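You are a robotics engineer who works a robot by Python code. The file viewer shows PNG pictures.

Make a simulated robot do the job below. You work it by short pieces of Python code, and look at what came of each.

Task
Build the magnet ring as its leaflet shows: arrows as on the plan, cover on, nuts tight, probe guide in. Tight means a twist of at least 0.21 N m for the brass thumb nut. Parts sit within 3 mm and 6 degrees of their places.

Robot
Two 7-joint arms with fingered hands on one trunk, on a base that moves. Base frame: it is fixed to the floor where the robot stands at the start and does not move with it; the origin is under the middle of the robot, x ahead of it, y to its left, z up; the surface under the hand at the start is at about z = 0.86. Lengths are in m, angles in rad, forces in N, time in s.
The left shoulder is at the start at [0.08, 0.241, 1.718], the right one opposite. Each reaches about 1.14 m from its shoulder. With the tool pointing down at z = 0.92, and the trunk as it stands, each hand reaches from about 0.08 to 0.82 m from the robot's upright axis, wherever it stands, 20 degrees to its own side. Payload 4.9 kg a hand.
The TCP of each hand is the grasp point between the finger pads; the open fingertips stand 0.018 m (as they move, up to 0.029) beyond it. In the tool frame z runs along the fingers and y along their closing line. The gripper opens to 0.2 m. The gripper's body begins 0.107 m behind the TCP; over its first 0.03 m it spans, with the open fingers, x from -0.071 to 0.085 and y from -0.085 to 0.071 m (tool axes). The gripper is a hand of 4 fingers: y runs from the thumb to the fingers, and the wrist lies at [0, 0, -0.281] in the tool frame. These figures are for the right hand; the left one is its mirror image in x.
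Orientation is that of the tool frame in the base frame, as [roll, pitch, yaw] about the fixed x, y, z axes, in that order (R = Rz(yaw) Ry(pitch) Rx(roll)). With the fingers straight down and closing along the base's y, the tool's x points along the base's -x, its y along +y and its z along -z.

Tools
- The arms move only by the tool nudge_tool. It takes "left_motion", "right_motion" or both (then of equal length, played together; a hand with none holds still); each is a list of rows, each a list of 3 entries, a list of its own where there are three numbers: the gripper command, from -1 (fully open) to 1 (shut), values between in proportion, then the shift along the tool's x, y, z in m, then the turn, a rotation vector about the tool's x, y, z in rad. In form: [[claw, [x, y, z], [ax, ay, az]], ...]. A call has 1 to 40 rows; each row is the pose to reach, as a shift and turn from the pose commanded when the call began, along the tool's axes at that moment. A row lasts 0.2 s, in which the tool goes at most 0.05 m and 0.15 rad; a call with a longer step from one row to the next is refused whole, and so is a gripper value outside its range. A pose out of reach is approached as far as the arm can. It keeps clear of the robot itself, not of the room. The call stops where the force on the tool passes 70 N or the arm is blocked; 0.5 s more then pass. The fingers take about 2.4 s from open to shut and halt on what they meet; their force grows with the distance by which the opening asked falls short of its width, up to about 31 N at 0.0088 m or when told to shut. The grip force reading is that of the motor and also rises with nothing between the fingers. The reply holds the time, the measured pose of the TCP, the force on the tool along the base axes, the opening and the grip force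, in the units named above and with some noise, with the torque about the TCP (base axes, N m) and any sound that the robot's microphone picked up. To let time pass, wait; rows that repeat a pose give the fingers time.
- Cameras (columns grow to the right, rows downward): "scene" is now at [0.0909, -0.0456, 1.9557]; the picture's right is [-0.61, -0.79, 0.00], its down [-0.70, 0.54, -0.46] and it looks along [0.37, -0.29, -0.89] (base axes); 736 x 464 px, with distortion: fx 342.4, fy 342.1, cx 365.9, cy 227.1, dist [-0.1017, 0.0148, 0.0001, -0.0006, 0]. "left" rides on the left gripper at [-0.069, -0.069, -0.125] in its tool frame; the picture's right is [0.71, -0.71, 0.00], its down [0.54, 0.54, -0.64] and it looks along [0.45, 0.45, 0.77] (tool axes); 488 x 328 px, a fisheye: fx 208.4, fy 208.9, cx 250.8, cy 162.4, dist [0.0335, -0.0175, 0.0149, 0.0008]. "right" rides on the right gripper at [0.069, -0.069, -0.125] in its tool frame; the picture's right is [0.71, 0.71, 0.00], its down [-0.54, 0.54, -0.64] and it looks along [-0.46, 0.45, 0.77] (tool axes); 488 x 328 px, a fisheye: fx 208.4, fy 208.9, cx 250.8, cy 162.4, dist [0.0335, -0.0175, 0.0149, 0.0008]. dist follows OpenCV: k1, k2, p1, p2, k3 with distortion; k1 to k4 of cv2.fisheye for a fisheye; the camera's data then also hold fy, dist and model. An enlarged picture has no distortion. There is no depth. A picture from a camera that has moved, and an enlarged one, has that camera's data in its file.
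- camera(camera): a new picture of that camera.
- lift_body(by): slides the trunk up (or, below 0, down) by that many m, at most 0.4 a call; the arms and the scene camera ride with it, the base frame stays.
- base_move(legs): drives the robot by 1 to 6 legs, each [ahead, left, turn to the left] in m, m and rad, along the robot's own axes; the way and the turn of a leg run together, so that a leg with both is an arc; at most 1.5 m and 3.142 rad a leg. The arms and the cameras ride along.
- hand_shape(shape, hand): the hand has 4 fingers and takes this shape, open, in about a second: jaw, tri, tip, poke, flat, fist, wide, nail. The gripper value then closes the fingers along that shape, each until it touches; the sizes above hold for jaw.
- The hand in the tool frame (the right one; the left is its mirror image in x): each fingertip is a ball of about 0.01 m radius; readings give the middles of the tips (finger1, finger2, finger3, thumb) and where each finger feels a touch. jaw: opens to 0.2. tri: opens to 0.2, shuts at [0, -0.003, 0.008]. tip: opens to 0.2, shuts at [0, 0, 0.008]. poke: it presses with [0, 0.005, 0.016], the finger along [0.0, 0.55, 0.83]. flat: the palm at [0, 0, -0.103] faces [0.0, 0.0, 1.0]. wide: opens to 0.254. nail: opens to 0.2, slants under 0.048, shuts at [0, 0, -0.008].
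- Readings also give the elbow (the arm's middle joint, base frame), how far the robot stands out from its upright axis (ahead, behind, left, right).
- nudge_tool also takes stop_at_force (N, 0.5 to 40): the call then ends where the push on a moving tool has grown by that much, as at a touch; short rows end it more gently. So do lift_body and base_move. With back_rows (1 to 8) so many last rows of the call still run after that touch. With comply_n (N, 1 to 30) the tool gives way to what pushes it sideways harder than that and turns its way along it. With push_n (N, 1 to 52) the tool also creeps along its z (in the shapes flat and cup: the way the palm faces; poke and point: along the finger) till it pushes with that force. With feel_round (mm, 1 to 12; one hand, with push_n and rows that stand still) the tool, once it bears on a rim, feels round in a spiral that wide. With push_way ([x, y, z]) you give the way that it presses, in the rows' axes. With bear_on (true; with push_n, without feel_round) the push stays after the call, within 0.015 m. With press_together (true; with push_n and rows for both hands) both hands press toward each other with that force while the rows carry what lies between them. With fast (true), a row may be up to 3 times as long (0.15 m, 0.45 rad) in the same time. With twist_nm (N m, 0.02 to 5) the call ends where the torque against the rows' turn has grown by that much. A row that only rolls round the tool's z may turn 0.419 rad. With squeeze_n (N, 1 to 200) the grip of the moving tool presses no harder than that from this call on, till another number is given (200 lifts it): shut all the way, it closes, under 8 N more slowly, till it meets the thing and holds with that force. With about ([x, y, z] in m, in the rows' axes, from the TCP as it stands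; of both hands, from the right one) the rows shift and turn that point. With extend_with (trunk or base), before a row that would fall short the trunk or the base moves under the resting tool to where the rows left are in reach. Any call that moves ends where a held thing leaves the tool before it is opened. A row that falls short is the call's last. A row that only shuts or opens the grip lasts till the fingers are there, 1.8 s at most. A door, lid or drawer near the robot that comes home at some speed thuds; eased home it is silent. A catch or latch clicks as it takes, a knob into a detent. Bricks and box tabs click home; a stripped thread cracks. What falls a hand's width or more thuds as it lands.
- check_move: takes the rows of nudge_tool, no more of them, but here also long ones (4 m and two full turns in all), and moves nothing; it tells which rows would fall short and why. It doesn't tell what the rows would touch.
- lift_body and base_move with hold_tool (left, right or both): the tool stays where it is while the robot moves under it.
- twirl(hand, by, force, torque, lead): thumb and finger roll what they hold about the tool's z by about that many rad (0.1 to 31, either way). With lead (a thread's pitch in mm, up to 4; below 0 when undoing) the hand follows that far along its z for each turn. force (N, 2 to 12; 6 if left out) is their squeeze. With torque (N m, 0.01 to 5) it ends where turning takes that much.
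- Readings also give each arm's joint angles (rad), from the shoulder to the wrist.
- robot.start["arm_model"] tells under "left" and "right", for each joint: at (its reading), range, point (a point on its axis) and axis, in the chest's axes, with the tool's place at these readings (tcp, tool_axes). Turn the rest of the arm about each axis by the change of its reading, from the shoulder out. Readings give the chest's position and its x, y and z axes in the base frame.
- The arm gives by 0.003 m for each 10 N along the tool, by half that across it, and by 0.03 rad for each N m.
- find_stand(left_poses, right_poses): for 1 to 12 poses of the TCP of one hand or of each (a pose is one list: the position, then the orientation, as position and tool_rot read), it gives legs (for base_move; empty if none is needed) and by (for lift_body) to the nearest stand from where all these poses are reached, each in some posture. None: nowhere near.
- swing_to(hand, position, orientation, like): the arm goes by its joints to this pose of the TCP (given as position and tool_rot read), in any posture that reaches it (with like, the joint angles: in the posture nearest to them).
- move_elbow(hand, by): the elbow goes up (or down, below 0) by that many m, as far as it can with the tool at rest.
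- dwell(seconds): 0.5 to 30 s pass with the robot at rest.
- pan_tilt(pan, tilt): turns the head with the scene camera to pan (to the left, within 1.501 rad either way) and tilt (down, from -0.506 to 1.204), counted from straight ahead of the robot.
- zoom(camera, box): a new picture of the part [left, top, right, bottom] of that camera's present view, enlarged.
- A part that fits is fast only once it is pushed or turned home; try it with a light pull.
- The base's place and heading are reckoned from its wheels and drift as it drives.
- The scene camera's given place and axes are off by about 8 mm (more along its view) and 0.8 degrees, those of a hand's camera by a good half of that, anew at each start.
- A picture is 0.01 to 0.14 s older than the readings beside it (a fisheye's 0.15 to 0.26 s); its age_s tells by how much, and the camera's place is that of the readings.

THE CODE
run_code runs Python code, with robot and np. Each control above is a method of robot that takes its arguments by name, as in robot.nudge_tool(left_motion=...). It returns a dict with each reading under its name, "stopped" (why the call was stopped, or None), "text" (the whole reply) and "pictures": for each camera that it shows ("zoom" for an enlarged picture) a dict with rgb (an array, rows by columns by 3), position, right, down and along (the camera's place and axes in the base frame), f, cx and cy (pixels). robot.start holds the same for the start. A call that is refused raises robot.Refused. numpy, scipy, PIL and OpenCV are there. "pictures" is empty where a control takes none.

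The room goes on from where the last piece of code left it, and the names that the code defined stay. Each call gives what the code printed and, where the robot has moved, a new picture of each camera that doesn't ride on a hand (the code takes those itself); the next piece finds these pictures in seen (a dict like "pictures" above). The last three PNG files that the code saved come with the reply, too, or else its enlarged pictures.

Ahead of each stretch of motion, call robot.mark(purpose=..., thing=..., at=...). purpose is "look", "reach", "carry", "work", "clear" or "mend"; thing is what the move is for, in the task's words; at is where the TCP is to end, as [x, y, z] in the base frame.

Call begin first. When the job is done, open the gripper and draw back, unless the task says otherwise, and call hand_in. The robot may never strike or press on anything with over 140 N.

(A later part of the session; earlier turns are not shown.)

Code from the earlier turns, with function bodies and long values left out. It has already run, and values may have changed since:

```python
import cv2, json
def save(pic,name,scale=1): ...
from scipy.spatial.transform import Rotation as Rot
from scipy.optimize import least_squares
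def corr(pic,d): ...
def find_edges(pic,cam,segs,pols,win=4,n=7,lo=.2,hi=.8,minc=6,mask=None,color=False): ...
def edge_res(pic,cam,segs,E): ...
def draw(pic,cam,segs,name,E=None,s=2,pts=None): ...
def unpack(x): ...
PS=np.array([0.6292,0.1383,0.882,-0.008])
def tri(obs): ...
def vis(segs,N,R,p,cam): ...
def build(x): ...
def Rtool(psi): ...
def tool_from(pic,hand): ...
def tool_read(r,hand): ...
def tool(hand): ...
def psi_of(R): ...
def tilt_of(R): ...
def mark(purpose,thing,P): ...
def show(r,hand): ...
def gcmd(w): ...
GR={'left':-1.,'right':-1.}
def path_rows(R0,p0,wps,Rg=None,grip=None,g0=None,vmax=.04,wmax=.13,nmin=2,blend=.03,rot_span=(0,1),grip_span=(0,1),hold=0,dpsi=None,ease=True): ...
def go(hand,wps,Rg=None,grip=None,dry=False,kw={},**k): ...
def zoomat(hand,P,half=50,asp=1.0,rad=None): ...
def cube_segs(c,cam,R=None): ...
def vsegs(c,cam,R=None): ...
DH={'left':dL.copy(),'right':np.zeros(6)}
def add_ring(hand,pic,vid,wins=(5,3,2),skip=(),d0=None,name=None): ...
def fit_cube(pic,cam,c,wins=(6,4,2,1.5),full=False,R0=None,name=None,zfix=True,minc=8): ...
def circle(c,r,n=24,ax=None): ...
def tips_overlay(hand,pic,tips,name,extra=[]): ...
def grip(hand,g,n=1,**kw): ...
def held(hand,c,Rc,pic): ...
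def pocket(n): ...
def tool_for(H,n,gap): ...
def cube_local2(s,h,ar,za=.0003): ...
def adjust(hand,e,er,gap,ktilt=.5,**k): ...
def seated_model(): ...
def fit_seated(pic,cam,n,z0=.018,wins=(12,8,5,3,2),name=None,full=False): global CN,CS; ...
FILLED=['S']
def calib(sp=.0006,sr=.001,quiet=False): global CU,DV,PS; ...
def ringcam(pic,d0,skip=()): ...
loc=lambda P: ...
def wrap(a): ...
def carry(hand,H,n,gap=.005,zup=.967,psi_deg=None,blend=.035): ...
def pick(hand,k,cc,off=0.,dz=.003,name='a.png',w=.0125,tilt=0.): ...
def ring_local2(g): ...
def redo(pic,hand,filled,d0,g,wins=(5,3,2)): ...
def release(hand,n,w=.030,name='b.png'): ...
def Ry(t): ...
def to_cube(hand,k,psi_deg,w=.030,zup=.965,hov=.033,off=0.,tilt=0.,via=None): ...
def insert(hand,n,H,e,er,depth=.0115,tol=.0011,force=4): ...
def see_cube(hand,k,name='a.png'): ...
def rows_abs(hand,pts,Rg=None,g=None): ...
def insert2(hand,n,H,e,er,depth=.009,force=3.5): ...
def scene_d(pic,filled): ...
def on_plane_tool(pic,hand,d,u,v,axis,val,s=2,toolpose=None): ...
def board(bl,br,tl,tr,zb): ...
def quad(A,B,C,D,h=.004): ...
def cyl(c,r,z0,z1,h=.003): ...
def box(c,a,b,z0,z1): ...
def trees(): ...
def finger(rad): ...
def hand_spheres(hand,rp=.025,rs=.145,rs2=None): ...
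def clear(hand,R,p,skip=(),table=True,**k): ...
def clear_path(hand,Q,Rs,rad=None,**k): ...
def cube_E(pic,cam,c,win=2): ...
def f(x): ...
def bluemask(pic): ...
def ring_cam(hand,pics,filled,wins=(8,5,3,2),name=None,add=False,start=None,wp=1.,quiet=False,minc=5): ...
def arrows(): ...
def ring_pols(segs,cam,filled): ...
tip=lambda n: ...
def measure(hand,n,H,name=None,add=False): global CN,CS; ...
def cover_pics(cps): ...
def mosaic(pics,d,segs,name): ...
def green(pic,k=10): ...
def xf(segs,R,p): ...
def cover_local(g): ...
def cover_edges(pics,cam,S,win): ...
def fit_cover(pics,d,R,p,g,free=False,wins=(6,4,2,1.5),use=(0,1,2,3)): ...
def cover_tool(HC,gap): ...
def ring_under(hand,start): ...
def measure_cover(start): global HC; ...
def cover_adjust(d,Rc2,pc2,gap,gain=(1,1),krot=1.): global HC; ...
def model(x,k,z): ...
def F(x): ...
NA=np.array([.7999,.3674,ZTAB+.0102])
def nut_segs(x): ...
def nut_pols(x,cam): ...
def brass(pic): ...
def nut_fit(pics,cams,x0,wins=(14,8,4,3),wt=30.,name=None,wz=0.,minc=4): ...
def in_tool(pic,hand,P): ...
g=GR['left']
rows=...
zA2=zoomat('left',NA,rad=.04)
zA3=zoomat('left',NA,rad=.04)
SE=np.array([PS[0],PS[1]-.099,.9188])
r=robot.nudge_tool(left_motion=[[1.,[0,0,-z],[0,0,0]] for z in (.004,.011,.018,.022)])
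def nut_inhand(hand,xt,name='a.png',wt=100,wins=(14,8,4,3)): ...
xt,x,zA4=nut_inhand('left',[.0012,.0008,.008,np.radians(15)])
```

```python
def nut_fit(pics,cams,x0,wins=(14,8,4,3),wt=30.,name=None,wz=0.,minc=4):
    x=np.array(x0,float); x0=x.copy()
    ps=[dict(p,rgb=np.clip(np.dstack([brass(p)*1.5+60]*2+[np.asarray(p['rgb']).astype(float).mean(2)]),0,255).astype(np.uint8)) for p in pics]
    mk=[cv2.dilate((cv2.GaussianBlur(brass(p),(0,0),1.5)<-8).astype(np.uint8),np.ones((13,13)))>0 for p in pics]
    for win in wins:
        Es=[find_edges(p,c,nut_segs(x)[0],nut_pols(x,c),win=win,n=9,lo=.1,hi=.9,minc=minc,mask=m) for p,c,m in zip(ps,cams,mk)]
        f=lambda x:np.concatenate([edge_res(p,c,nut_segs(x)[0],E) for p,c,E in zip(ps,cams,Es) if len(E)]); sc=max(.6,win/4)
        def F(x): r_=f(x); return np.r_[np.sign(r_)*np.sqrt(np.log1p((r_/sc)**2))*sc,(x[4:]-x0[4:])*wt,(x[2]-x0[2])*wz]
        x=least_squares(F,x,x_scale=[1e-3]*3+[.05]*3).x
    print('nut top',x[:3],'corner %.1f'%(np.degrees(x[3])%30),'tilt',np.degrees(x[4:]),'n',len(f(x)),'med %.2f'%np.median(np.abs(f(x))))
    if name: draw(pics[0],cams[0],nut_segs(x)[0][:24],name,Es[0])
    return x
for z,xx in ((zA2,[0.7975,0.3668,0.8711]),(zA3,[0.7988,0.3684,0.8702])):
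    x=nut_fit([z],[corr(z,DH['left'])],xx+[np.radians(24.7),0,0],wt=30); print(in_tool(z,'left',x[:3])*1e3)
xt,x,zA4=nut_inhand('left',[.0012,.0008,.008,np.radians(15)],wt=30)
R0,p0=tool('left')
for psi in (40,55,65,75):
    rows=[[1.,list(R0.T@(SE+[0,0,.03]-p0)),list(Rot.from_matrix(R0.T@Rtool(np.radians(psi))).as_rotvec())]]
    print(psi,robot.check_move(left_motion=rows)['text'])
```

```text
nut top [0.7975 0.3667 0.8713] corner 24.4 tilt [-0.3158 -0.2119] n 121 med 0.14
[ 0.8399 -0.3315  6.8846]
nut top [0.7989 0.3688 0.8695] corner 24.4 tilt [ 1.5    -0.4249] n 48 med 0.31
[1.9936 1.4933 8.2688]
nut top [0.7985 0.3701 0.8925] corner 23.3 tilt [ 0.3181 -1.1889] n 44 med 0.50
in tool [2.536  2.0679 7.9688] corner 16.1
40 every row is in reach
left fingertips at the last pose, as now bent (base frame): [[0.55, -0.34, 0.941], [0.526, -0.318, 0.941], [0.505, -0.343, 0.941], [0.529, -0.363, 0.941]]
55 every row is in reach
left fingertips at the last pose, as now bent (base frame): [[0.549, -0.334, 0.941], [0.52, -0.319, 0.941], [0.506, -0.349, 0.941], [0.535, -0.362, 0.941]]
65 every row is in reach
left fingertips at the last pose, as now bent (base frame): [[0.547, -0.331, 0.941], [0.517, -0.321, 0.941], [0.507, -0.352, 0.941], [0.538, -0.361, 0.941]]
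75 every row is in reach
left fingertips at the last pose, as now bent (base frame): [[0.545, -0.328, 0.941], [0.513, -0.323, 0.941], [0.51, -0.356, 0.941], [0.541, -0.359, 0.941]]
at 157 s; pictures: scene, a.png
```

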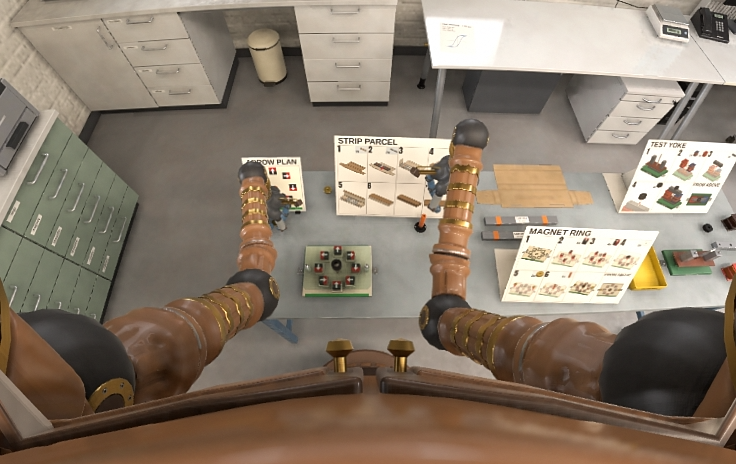

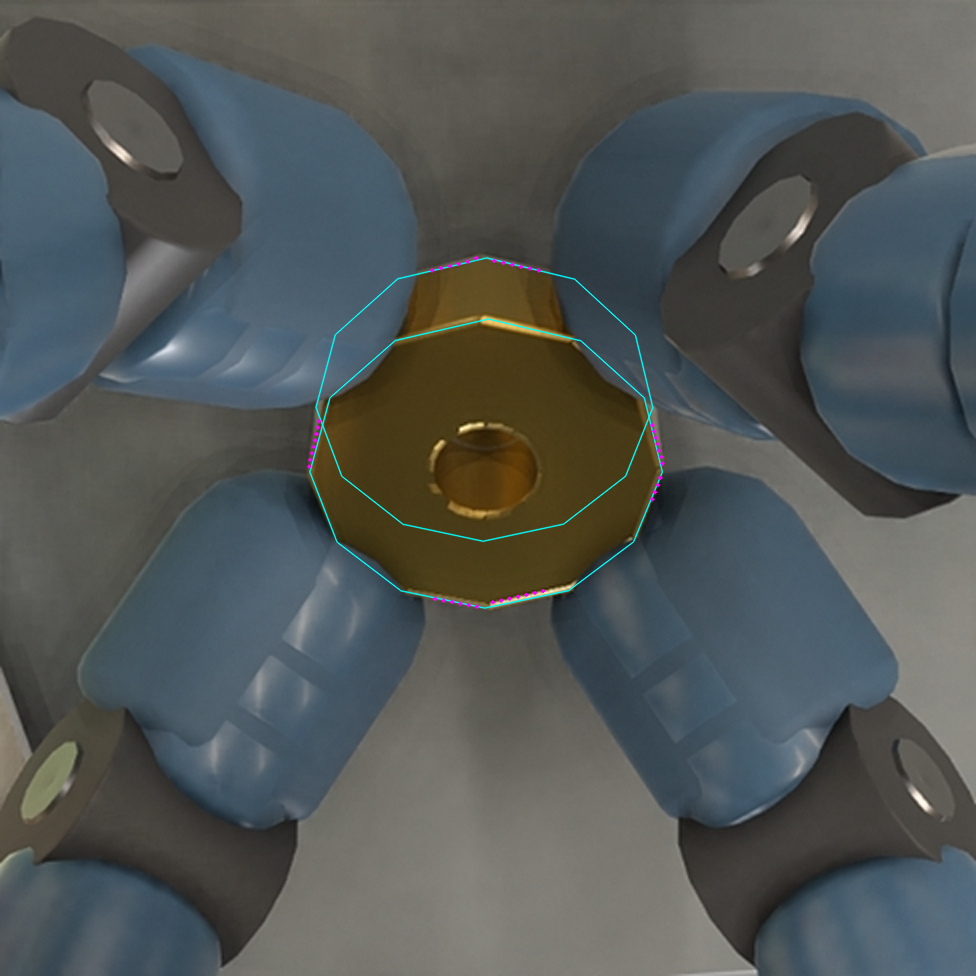

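```python
NR=.015
Rg=Rtool(np.radians(50)); tgt=SE+[0,0,.045]-Rg@np.array([.001,.001,0])
wps=[[.795,.362,.975],[.66,.11,.985],tgt]
Q,Rs=go('left',wps,Rg,dry=True,vmax=.032,blend=[.05,.06]); clear_path('left',Q,Rs,rp=.023,rs=.023)
r=go('left',wps,Rg,vmax=.032,blend=[.05,.06],hold=3)
xt,x,zA5=nut_inhand('left',[.0015,.0012,.006,np.radians(15)],wt=60)
save(robot.camera(camera='left')['pictures']['left'],'l.png',2)
```

```text
19 every row is in reach
left fingertips at the last pose, as now bent (base frame): [[0.55, -0.337, 0.956], [0.524, -0.32, 0.956], [0.507, -0.347, 0.956], [0.534, -0.363, 0.956]]
left {'plan': (37, 'f2', 0), 'ring': (29, 's+', 17), 'cover': (33, 'f2', 14), 'table': (22, 's-', 0)}
t 162.7 stopped: None | p [0.6279 0.044  0.9634] psi 50.05 F [ 0.8816  0.6578 -0.4   ] M [-0.056   0.0081 -0.04  ] w 0.0276 gf 7.8
    left_fingertips: [[-0.0226, 0.0001, 0.0082], [0.0, 0.0228, 0.0081], [0.0228, -0.0006, 0.0078], [-0.0004, -0.0219, 0.0081]]
    left_touch: [[-0.0155, 0.0008, 0.008], [0.0009, 0.0143, 0.008], [0.0151, -0.0005, 0.008], [-0.0002, -0.0152, 0.0075]]
    left_joint angles: [-0.826, 0.042, 0.298, 1.564, -0.009, -1.602, 2.974]
    left joints allow a turn about the tool's z of: [5.934, 0.0]
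    cam-tcp [0.6271 0.0428 0.9628] psi 50.07 tilt [-0.0033  0.0018  0.    ] rows 22
nut top [0.6251 0.0424 0.9565] corner 5.1 tilt [0.2996 0.1857] n 47 med 0.67
in tool [1.5803 1.241  6.2923] corner 14.9
at 163 s; pictures: scene, a.png, l.png
```

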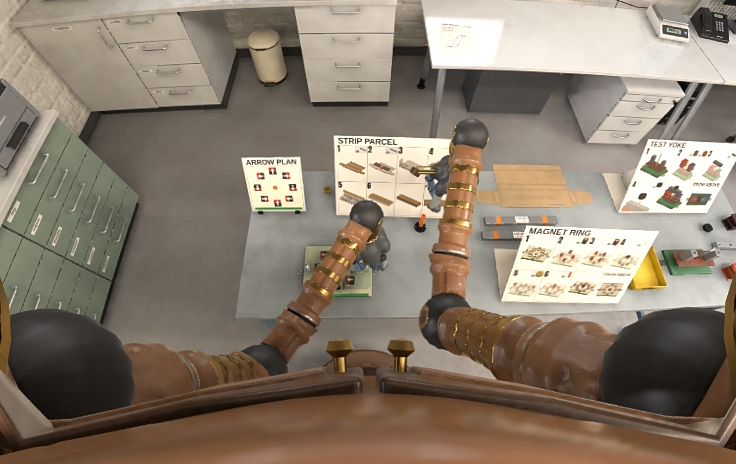

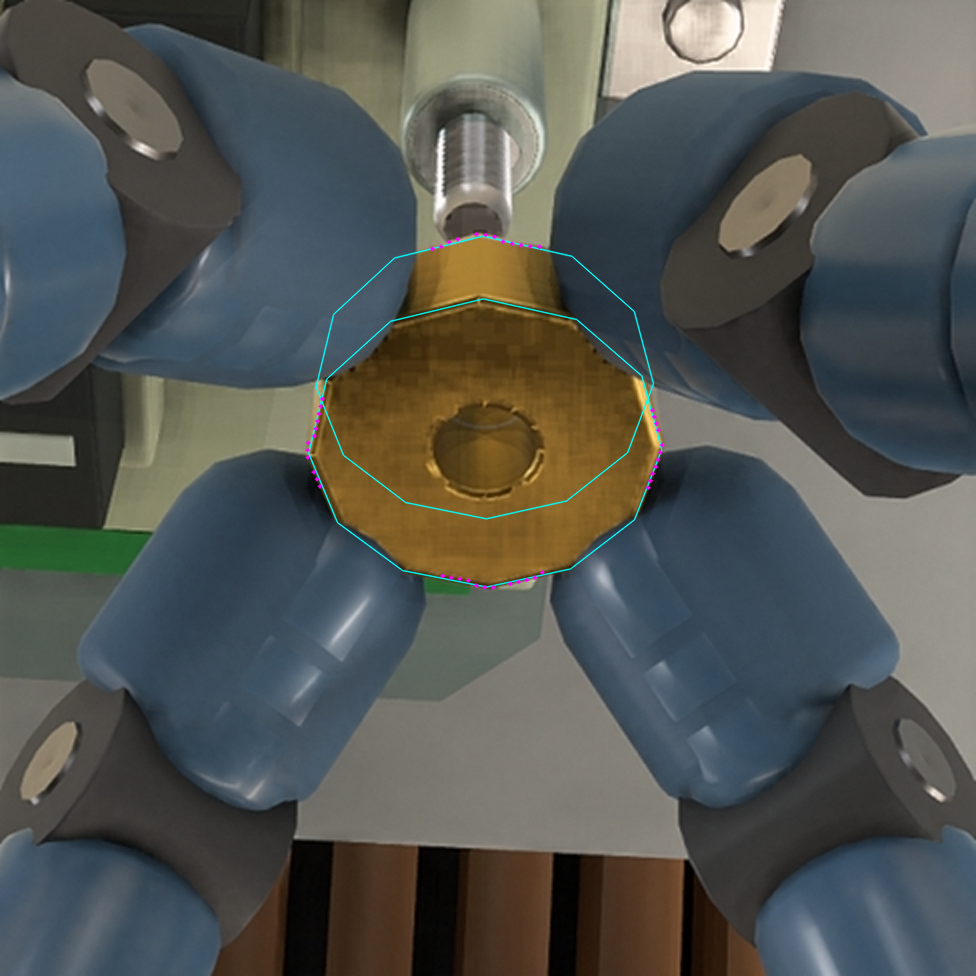

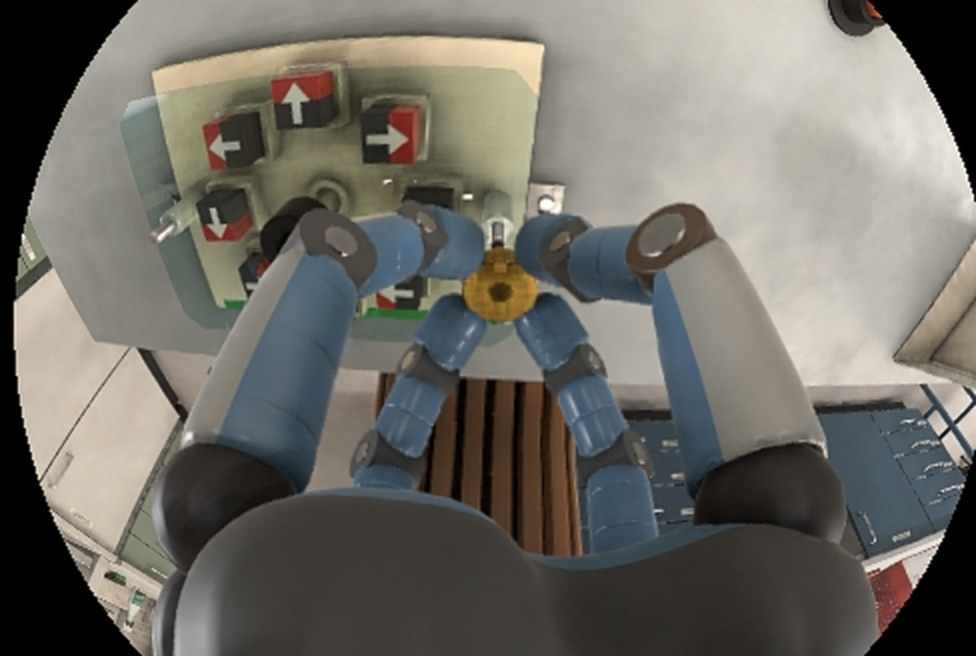

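```python
pics=[robot.zoom(camera='left',box=b)['pictures']['zoom'] for b in ([60,10,290,170],[130,10,290,120])]
d=ring_cam('left',pics,FILLED,name='b.png')
R,p=tool_from(zA5,'left')
# nut and stud in the same camera
zS=zoomat('left',SE+[0,0,.005],rad=.022)
for dd in (DH['left'],d):
    x=nut_fit([zA5],[corr(zA5,dd)],[*(p+R@xt[:3]),np.radians(5),0,0],wt=60)
    print('stud-nut',(SE-x[:3])*1e3)
segs=circle(SE,.003)+circle(SE-[0,0,.002],.004)+circle(SE-[0,0,.0165],.008)+circle(SE-[0,0,.0165],.004)
draw(zS,corr(zS,d),segs,'a.png')
```

```text
ring [(363, 377), (169, 175)] med 0.13 d-d0 [ 0.102   0.1522 -0.3811 -0.9273  0.0213  4.0298]
nut top [0.6252 0.0424 0.9566] corner 5.1 tilt [0.5238 0.0673] n 47 med 0.64
stud-nut [ -0.211    0.9159 -37.8316]
nut top [0.6252 0.0422 0.9572] corner 5.0 tilt [0.513  0.0682] n 47 med 0.57
stud-nut [ -0.2697   1.0729 -38.3675]
at 163 s; pictures: b.png, a.png
```

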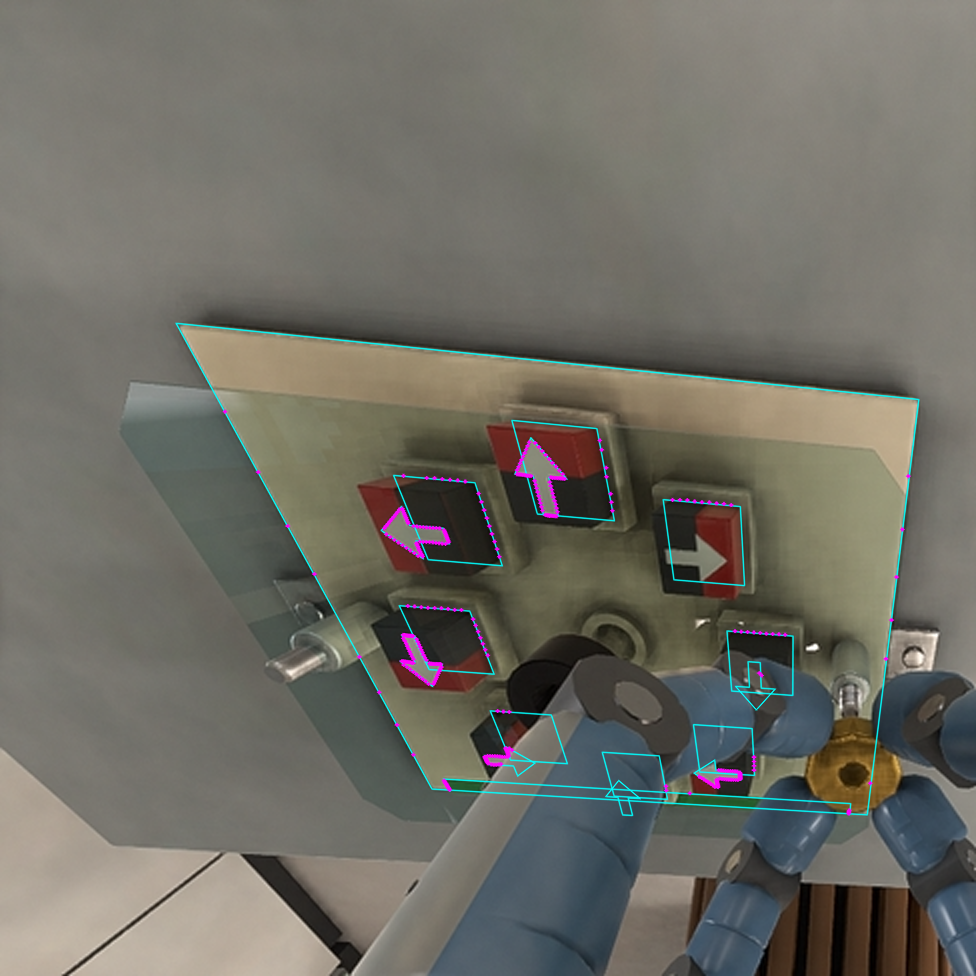

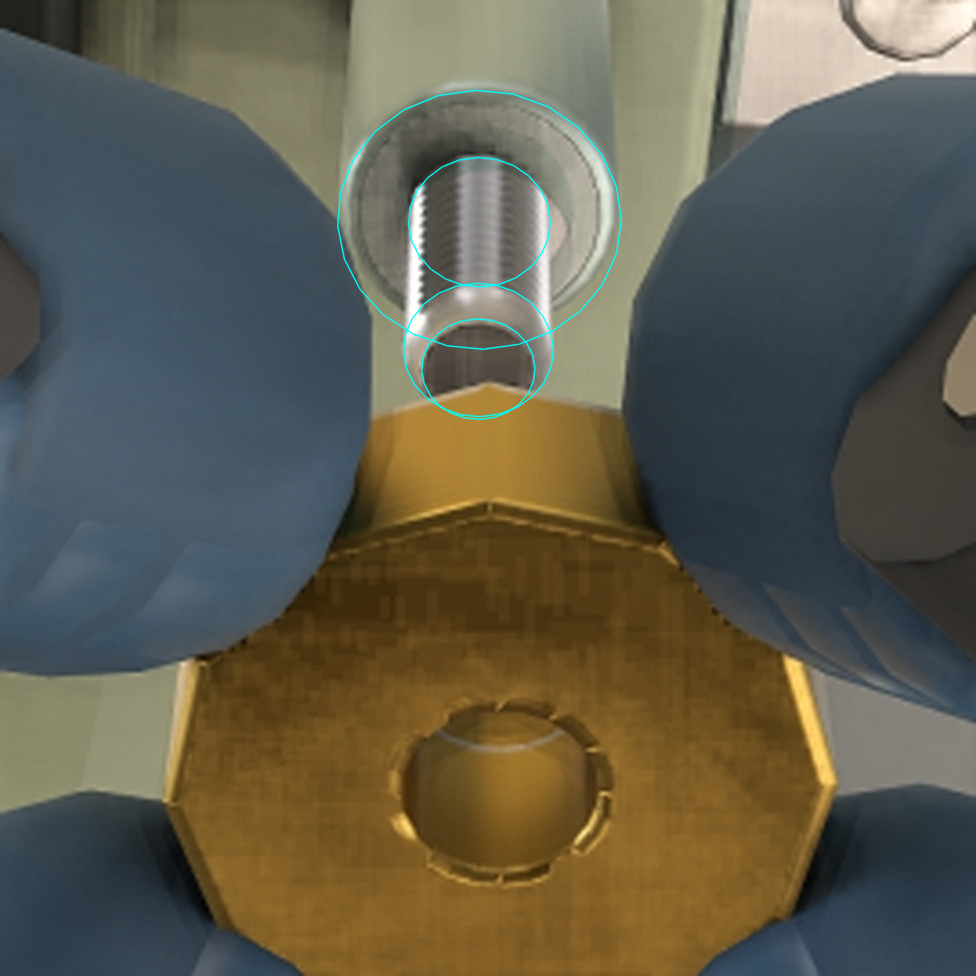

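```python
R0,p0=tool('left'); off=np.array([-.0003,.0011,0]); ZE0=p0[2]
zs=[.004,.009,.014,.019,.023,.026,.028,.030,.032,.034,.036,.038,.040]
rows=[[1.,[float(a) for a in R0.T@(off*min(1,(k+1)/2)-[0,0,z])],[0,0,0]] for k,z in enumerate(zs)]
r=robot.nudge_tool(left_motion=rows,stop_at_force=2.5); show(r,'left')
xt2,x,zA6=nut_inhand('left',xt,wt=60)
pics=[robot.zoom(camera='left',box=b)['pictures']['zoom'] for b in ([40,10,290,190],[130,10,290,130])]
d=ring_cam('left',pics,FILLED,name='b.png')
x=nut_fit([zA6],[corr(zA6,d)],x,wt=60); print('stud-nut',(SE-x[:3])*1e3)
```

```text
t 164.7 stopped: stopped in row 7 (left hand): the force on the tool changed by as much as was asked; the commanded pose now lies on the row's line, as far along as the tool got | p [0.6283 0.044  0.9404] psi 50.40 F [-0.4593  0.2811  0.    ] M [-0.014  0.002  0.03 ] w 0.0276 gf 7.9
    left_fingertips: [[-0.0226, 0.0001, 0.0082], [0.0, 0.0228, 0.0081], [0.0215, 0.0003, 0.0061], [-0.0004, -0.0219, 0.0081]]
    left_touch: [[-0.0151, 0.0013, 0.008], [-0.0003, 0.0147, 0.0071], [0.0149, 0.0002, 0.0075], [-0.0002, -0.0152, 0.0069]]
    left_joint angles: [-0.82, 0.051, 0.293, 1.496, -0.017, -1.546, 2.979]
    left joints allow a turn about the tool's z of: [5.934, 0.0]
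    stopped in row 7 (left hand): the force on the tool changed by as much as was asked; the commanded pose now lies on the row's line, as far along as the tool got
nut top [0.6259 0.0438 0.9336] corner 6.5 tilt [0.0004 0.9757] n 43 med 0.17
in tool [0.8053 0.71   4.9527] corner 14.0
ring [(383, 386), (105, 124)] med 0.12 d-d0 [-0.1368 -0.3913 -0.5714 -0.8528  0.2068  0.3639]
nut top [0.6264 0.0439 0.9337] corner 6.6 tilt [-0.0985  1.3064] n 43 med 0.15
stud-nut [ -1.4233  -0.6357 -14.9036]
at 165 s; pictures: scene, a.png, b.png
```

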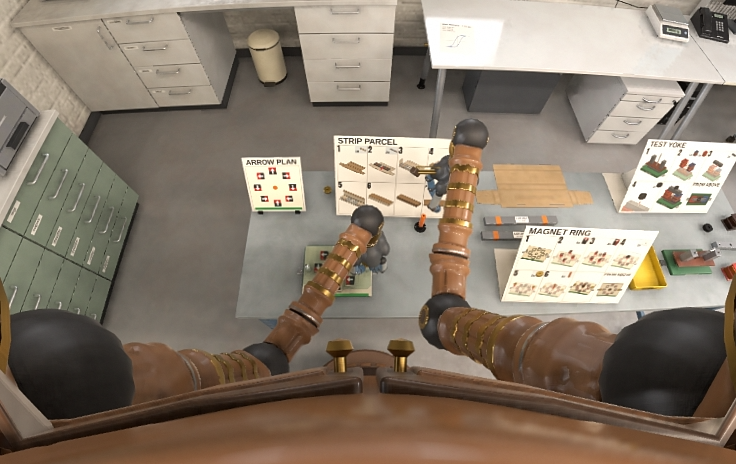

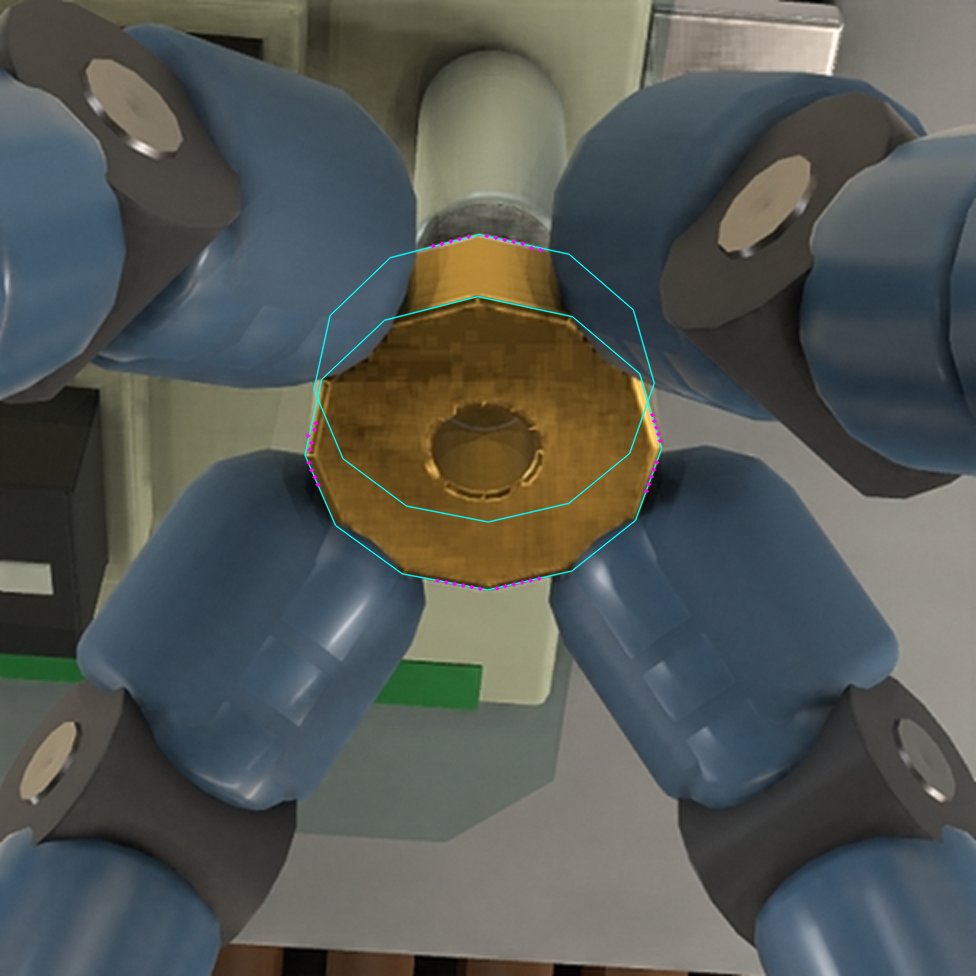

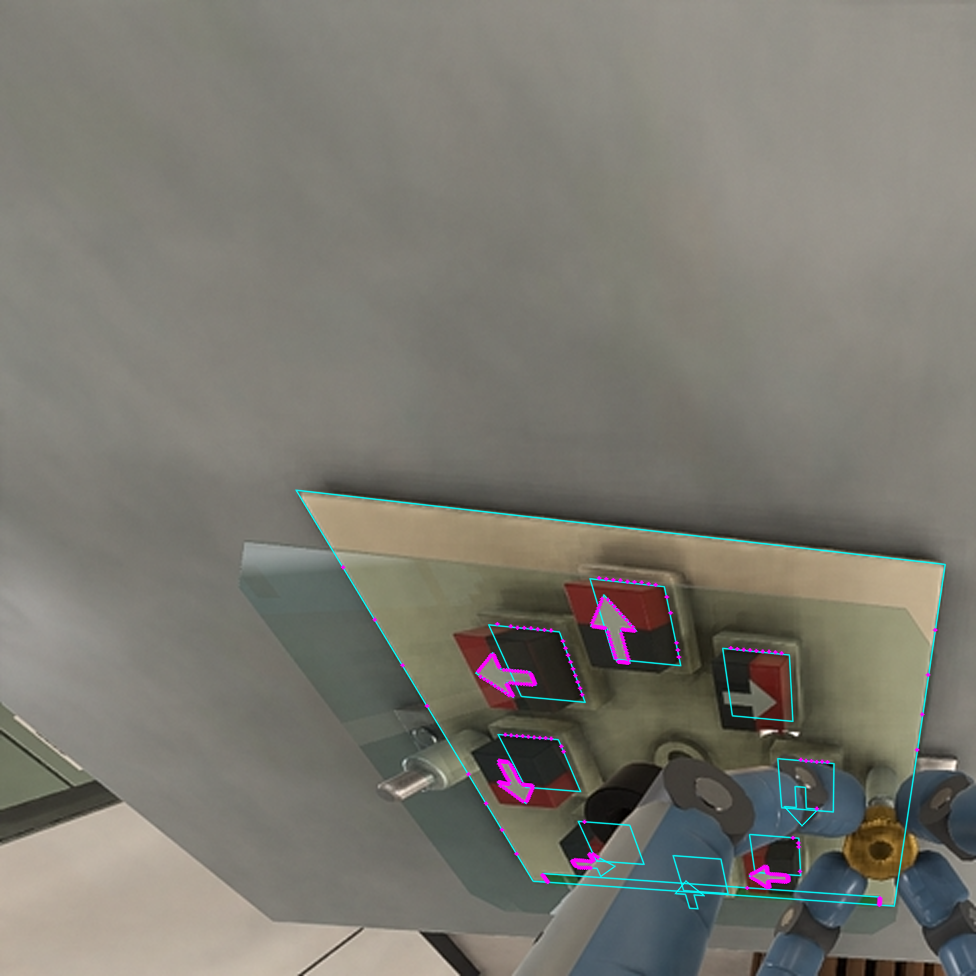

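```python
R0,p0=tool('left'); off=np.array([-.0014,-.0006,0])
rows=[[1.,[float(a) for a in R0.T@(off*k)],[0,0,0]] for k in (.6,1,1,1,1,1)]
r=robot.nudge_tool(left_motion=rows,push_n=4); show(r,'left')
def nut_state(S,xt,boxes=([40,10,290,190],[130,10,290,130]),d0=None):
    xt2,x,z=nut_inhand('left',xt,wt=60)
    pics=[robot.zoom(camera='left',box=b)['pictures']['zoom'] for b in boxes]
    d=ring_cam('left',pics,FILLED,name='b.png',start=d0)
    x=nut_fit([z],[corr(z,d)],x,wt=60); print('stud-nut',(S-x[:3])*1e3); return xt2,x
xt2,x=nut_state(SE,xt2)
```

```text
t 166.1 stopped: None | p [0.6282 0.0431 0.932 ] psi 50.40 F [-0.7977  0.902   0.7   ] M [-0.026   0.0181  0.    ] w 0.0265 gf 8.1
    left_fingertips: [[-0.0226, 0.0001, 0.0082], [0.0, 0.0228, 0.0081], [0.0219, 0.0007, 0.0079], [-0.0004, -0.0219, 0.0081]]
    left_touch: [[-0.0142, 0.0015, 0.0084], [-0.0005, 0.0155, 0.0078], [0.015, 0.0005, 0.008], [0.0005, -0.0143, 0.0079]]
    left_joint angles: [-0.82, 0.051, 0.291, 1.477, -0.017, -1.525, 2.983]
    left joints allow a turn about the tool's z of: [5.934, 0.0]
nut top [0.6264 0.0435 0.9268] corner 6.5 tilt [0.1316 0.7907] n 41 med 0.12
in tool [0.8302 0.652  5.0314] corner 13.8
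ring [(373, 383), (94, 101)] med 0.11 d-d0 [ 0.0198  1.3716  0.3714 -1.3558  2.0699 -0.6839]
nut top [0.6249 0.043  0.9274] corner 6.7 tilt [0.1188 1.1892] n 46 med 0.15
stud-nut [ 0.0334  0.3115 -8.5824]
at 166 s; pictures: scene, a.png, b.png
```

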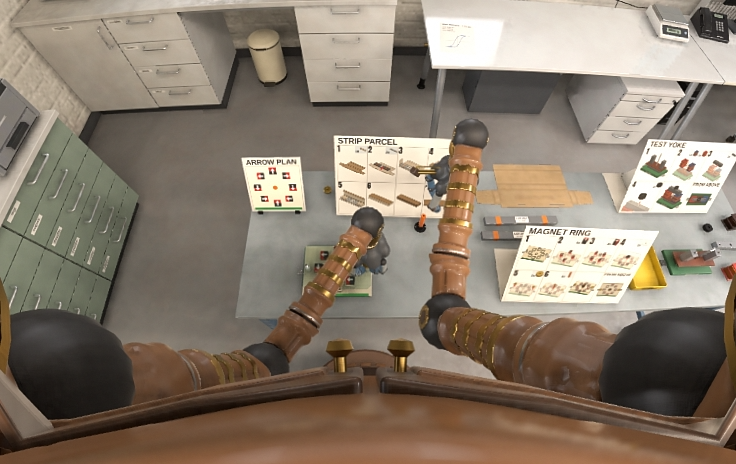

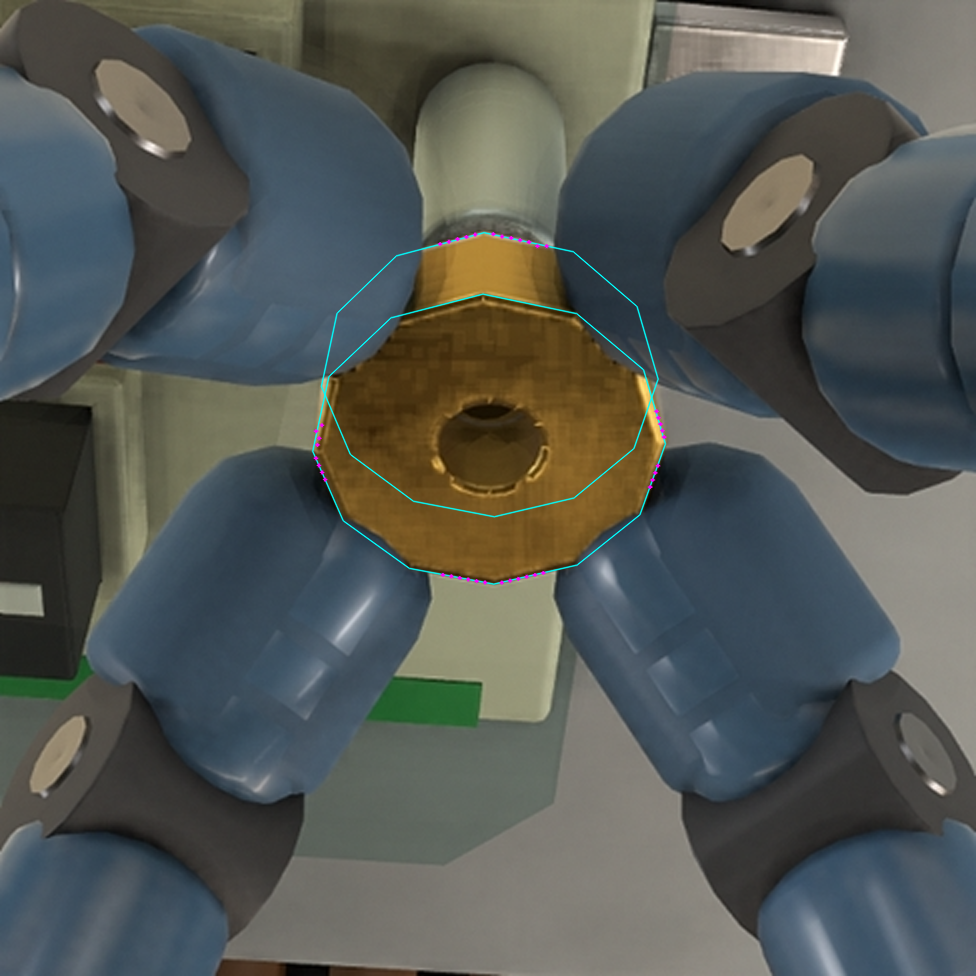

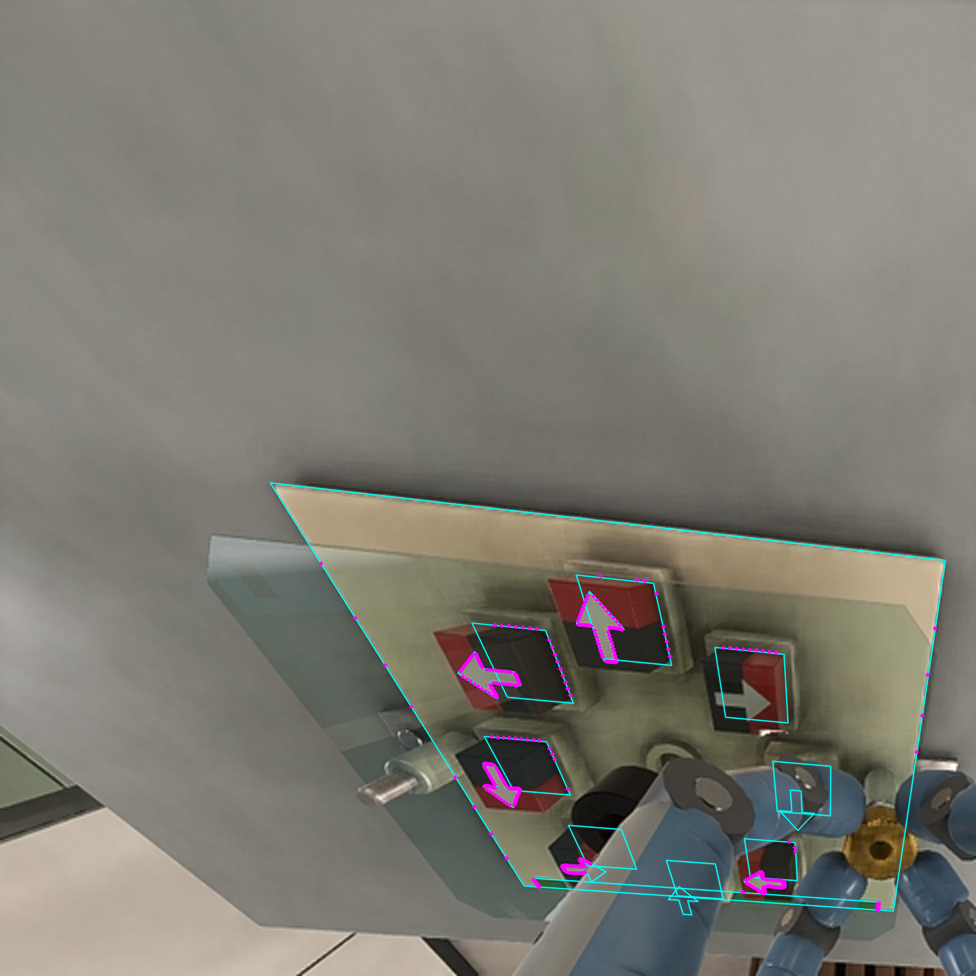

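```python
mark('work','brass thumb nut',SE+[0,0,.008])
angs=[.12,.4]+list(np.arange(.75,5.7,.35))+[5.8]
rows=[[1.,[.0006,.0005,0],[0,0,float(a)]] for a in angs]
print(len(rows))
try:
    r=robot.nudge_tool(left_motion=rows,push_n=3,twist_nm=.14); show(r,'left')
except robot.Refused as e: print('refused',e)
```

```text
18
t 171.4 stopped: None | p [0.6258 0.0432 0.9301] psi 77.56 F [1.4236 1.4364 1.4   ] M [ 0.0459 -0.0281  0.01  ] w 0.0267 gf 8.0
    left_fingertips: [[-0.0217, -0.0008, 0.0075], [0.0002, 0.0223, 0.0073], [0.0217, -0.0001, 0.0068], [-0.0004, -0.0219, 0.0081]]
    left_touch: [[-0.0146, 0.0008, 0.008], [0.0009, 0.0149, 0.008], [0.0148, -0.0015, 0.0067], [-0.0002, -0.0148, 0.0073]]
    left_joint angles: [-0.565, 0.042, 0.023, 1.48, 0.0, -1.517, -2.812]
    left joints allow a turn about the tool's z of: [0.175, -5.76]
at 171 s; pictures: scene
```

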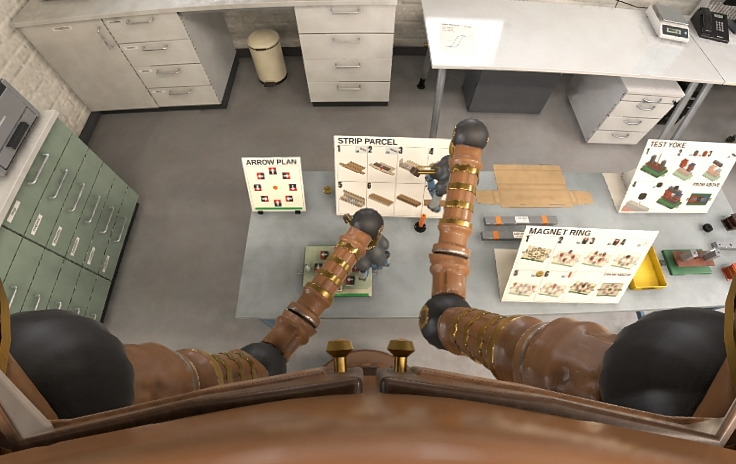

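```python
xt2,x=nut_state(SE,xt2,boxes=([60,5,340,190],[130,10,330,130]))
```

```text
nut top [0.6247 0.0414 0.9254] corner 5.9 tilt [-0.2152 -0.8699] n 39 med 0.17
in tool [0.9259 0.7195 5.5946] corner 11.7
ring [(426, 447), (170, 178)] med 0.13 d-d0 [ -2.5613  -0.4808   0.5142   3.324    7.0587 -15.0688]
nut top [0.6243 0.0431 0.9246] corner 7.1 tilt [-0.1003 -1.4412] n 39 med 0.17
stud-nut [ 0.6352  0.226  -5.7715]
at 171 s; pictures: a.png, b.png
```

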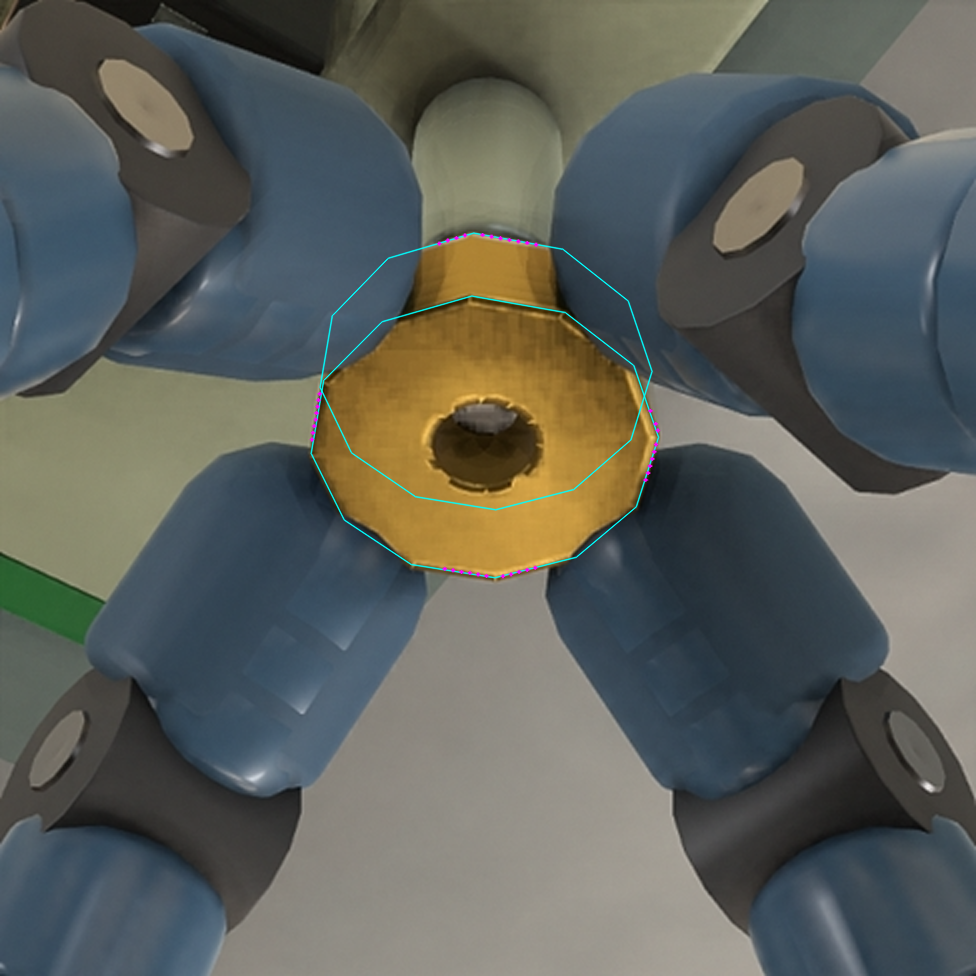

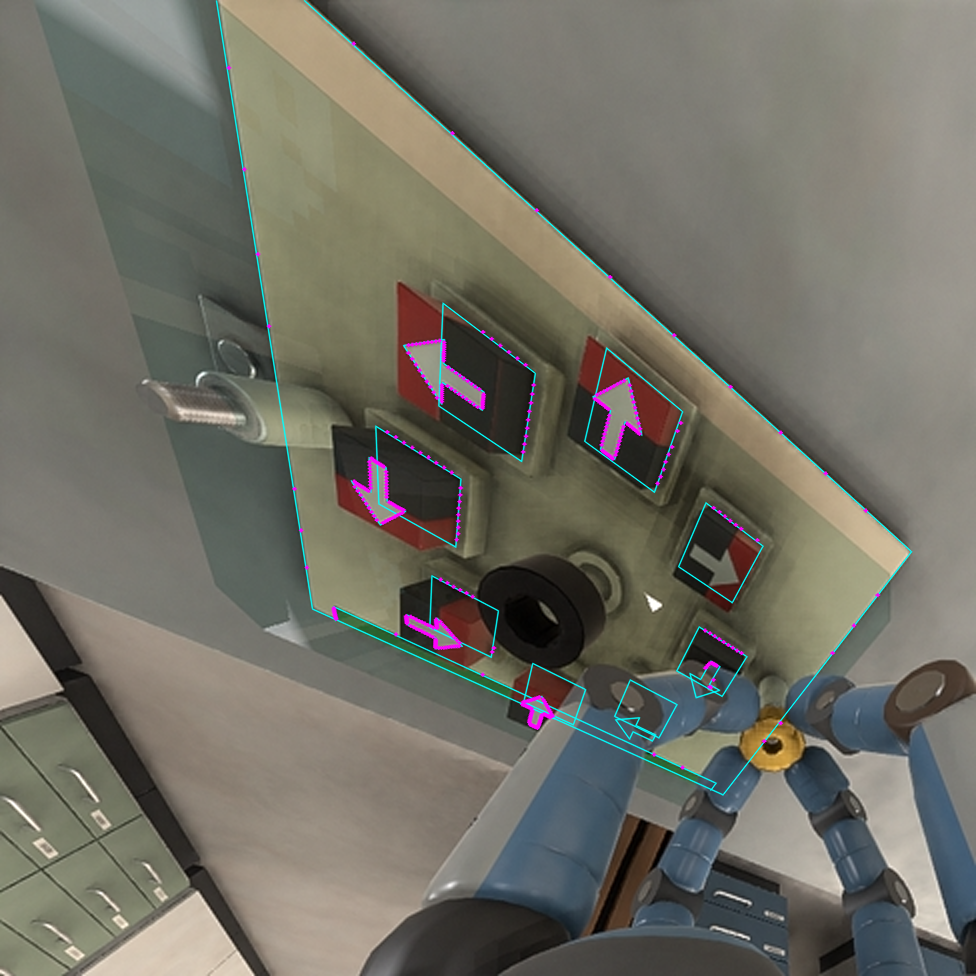

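```python
def rewind(ang,dz=0.,dxy=(0,0),w=.042,sq=None):
    g=gcmd(w); n=int(np.ceil(ang/.41)); sh=[float(dxy[0]),float(dxy[1]),float(dz)]
    rows=[[g,[0,0,0],[0,0,0]],[g,sh,[0,0,-.12]]]+[[g,sh,[0,0,float(-a)]] for a in np.linspace(.12,ang,n+1)[1:]]+[[1.,sh,[0,0,float(-ang)]]]
    kw={} if sq is None else dict(squeeze_n=sq)
    r=robot.nudge_tool(left_motion=rows,**kw); GR['left']=1.; show(r,'left'); return r
r=rewind(5.78,dz=-.0013)
xt2,x=nut_state(SE,np.array([.0008,.0007,.0068,np.radians(13)]))
```

```text
t 177.5 stopped: None | p [0.6257 0.0429 0.9303] psi 48.79 F [ 0.6196 -0.1616  0.5   ] M [-0.0401 -0.0299  0.    ] w 0.022 gf 8.6
    left_fingertips: [[-0.0221, 0.0005, 0.0082], [0.0002, 0.0223, 0.0073], [0.0209, 0.0005, 0.0092], [-0.0002, -0.0207, 0.0085]]
    left_touch: [[-0.0152, -0.0008, 0.008], [-0.0022, 0.015, 0.0079], [0.0145, 0.0015, 0.0092], [0.0003, -0.0145, 0.0081]]
    left_joint angles: [-0.63, 0.045, 0.094, 1.478, 0.002, -1.52, 2.962]
    left joints allow a turn about the tool's z of: [5.934, 0.0]
nut top [0.6258 0.0433 0.9254] corner 5.9 tilt [-0.4827  0.2517] n 41 med 0.24
in tool [0.4355 0.3861 5.3477] corner 12.9
ring [(376, 383), (87, 96)] med 0.11 d-d0 [-0.1405  0.2191  1.2441 -1.4191  0.3198 -0.2942]
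nut top [0.6247 0.0434 0.9247] corner 6.1 tilt [-0.6708  0.2921] n 41 med 0.23
stud-nut [ 0.284  -0.0637 -5.9342]
at 178 s; pictures: scene, a.png, b.png
```

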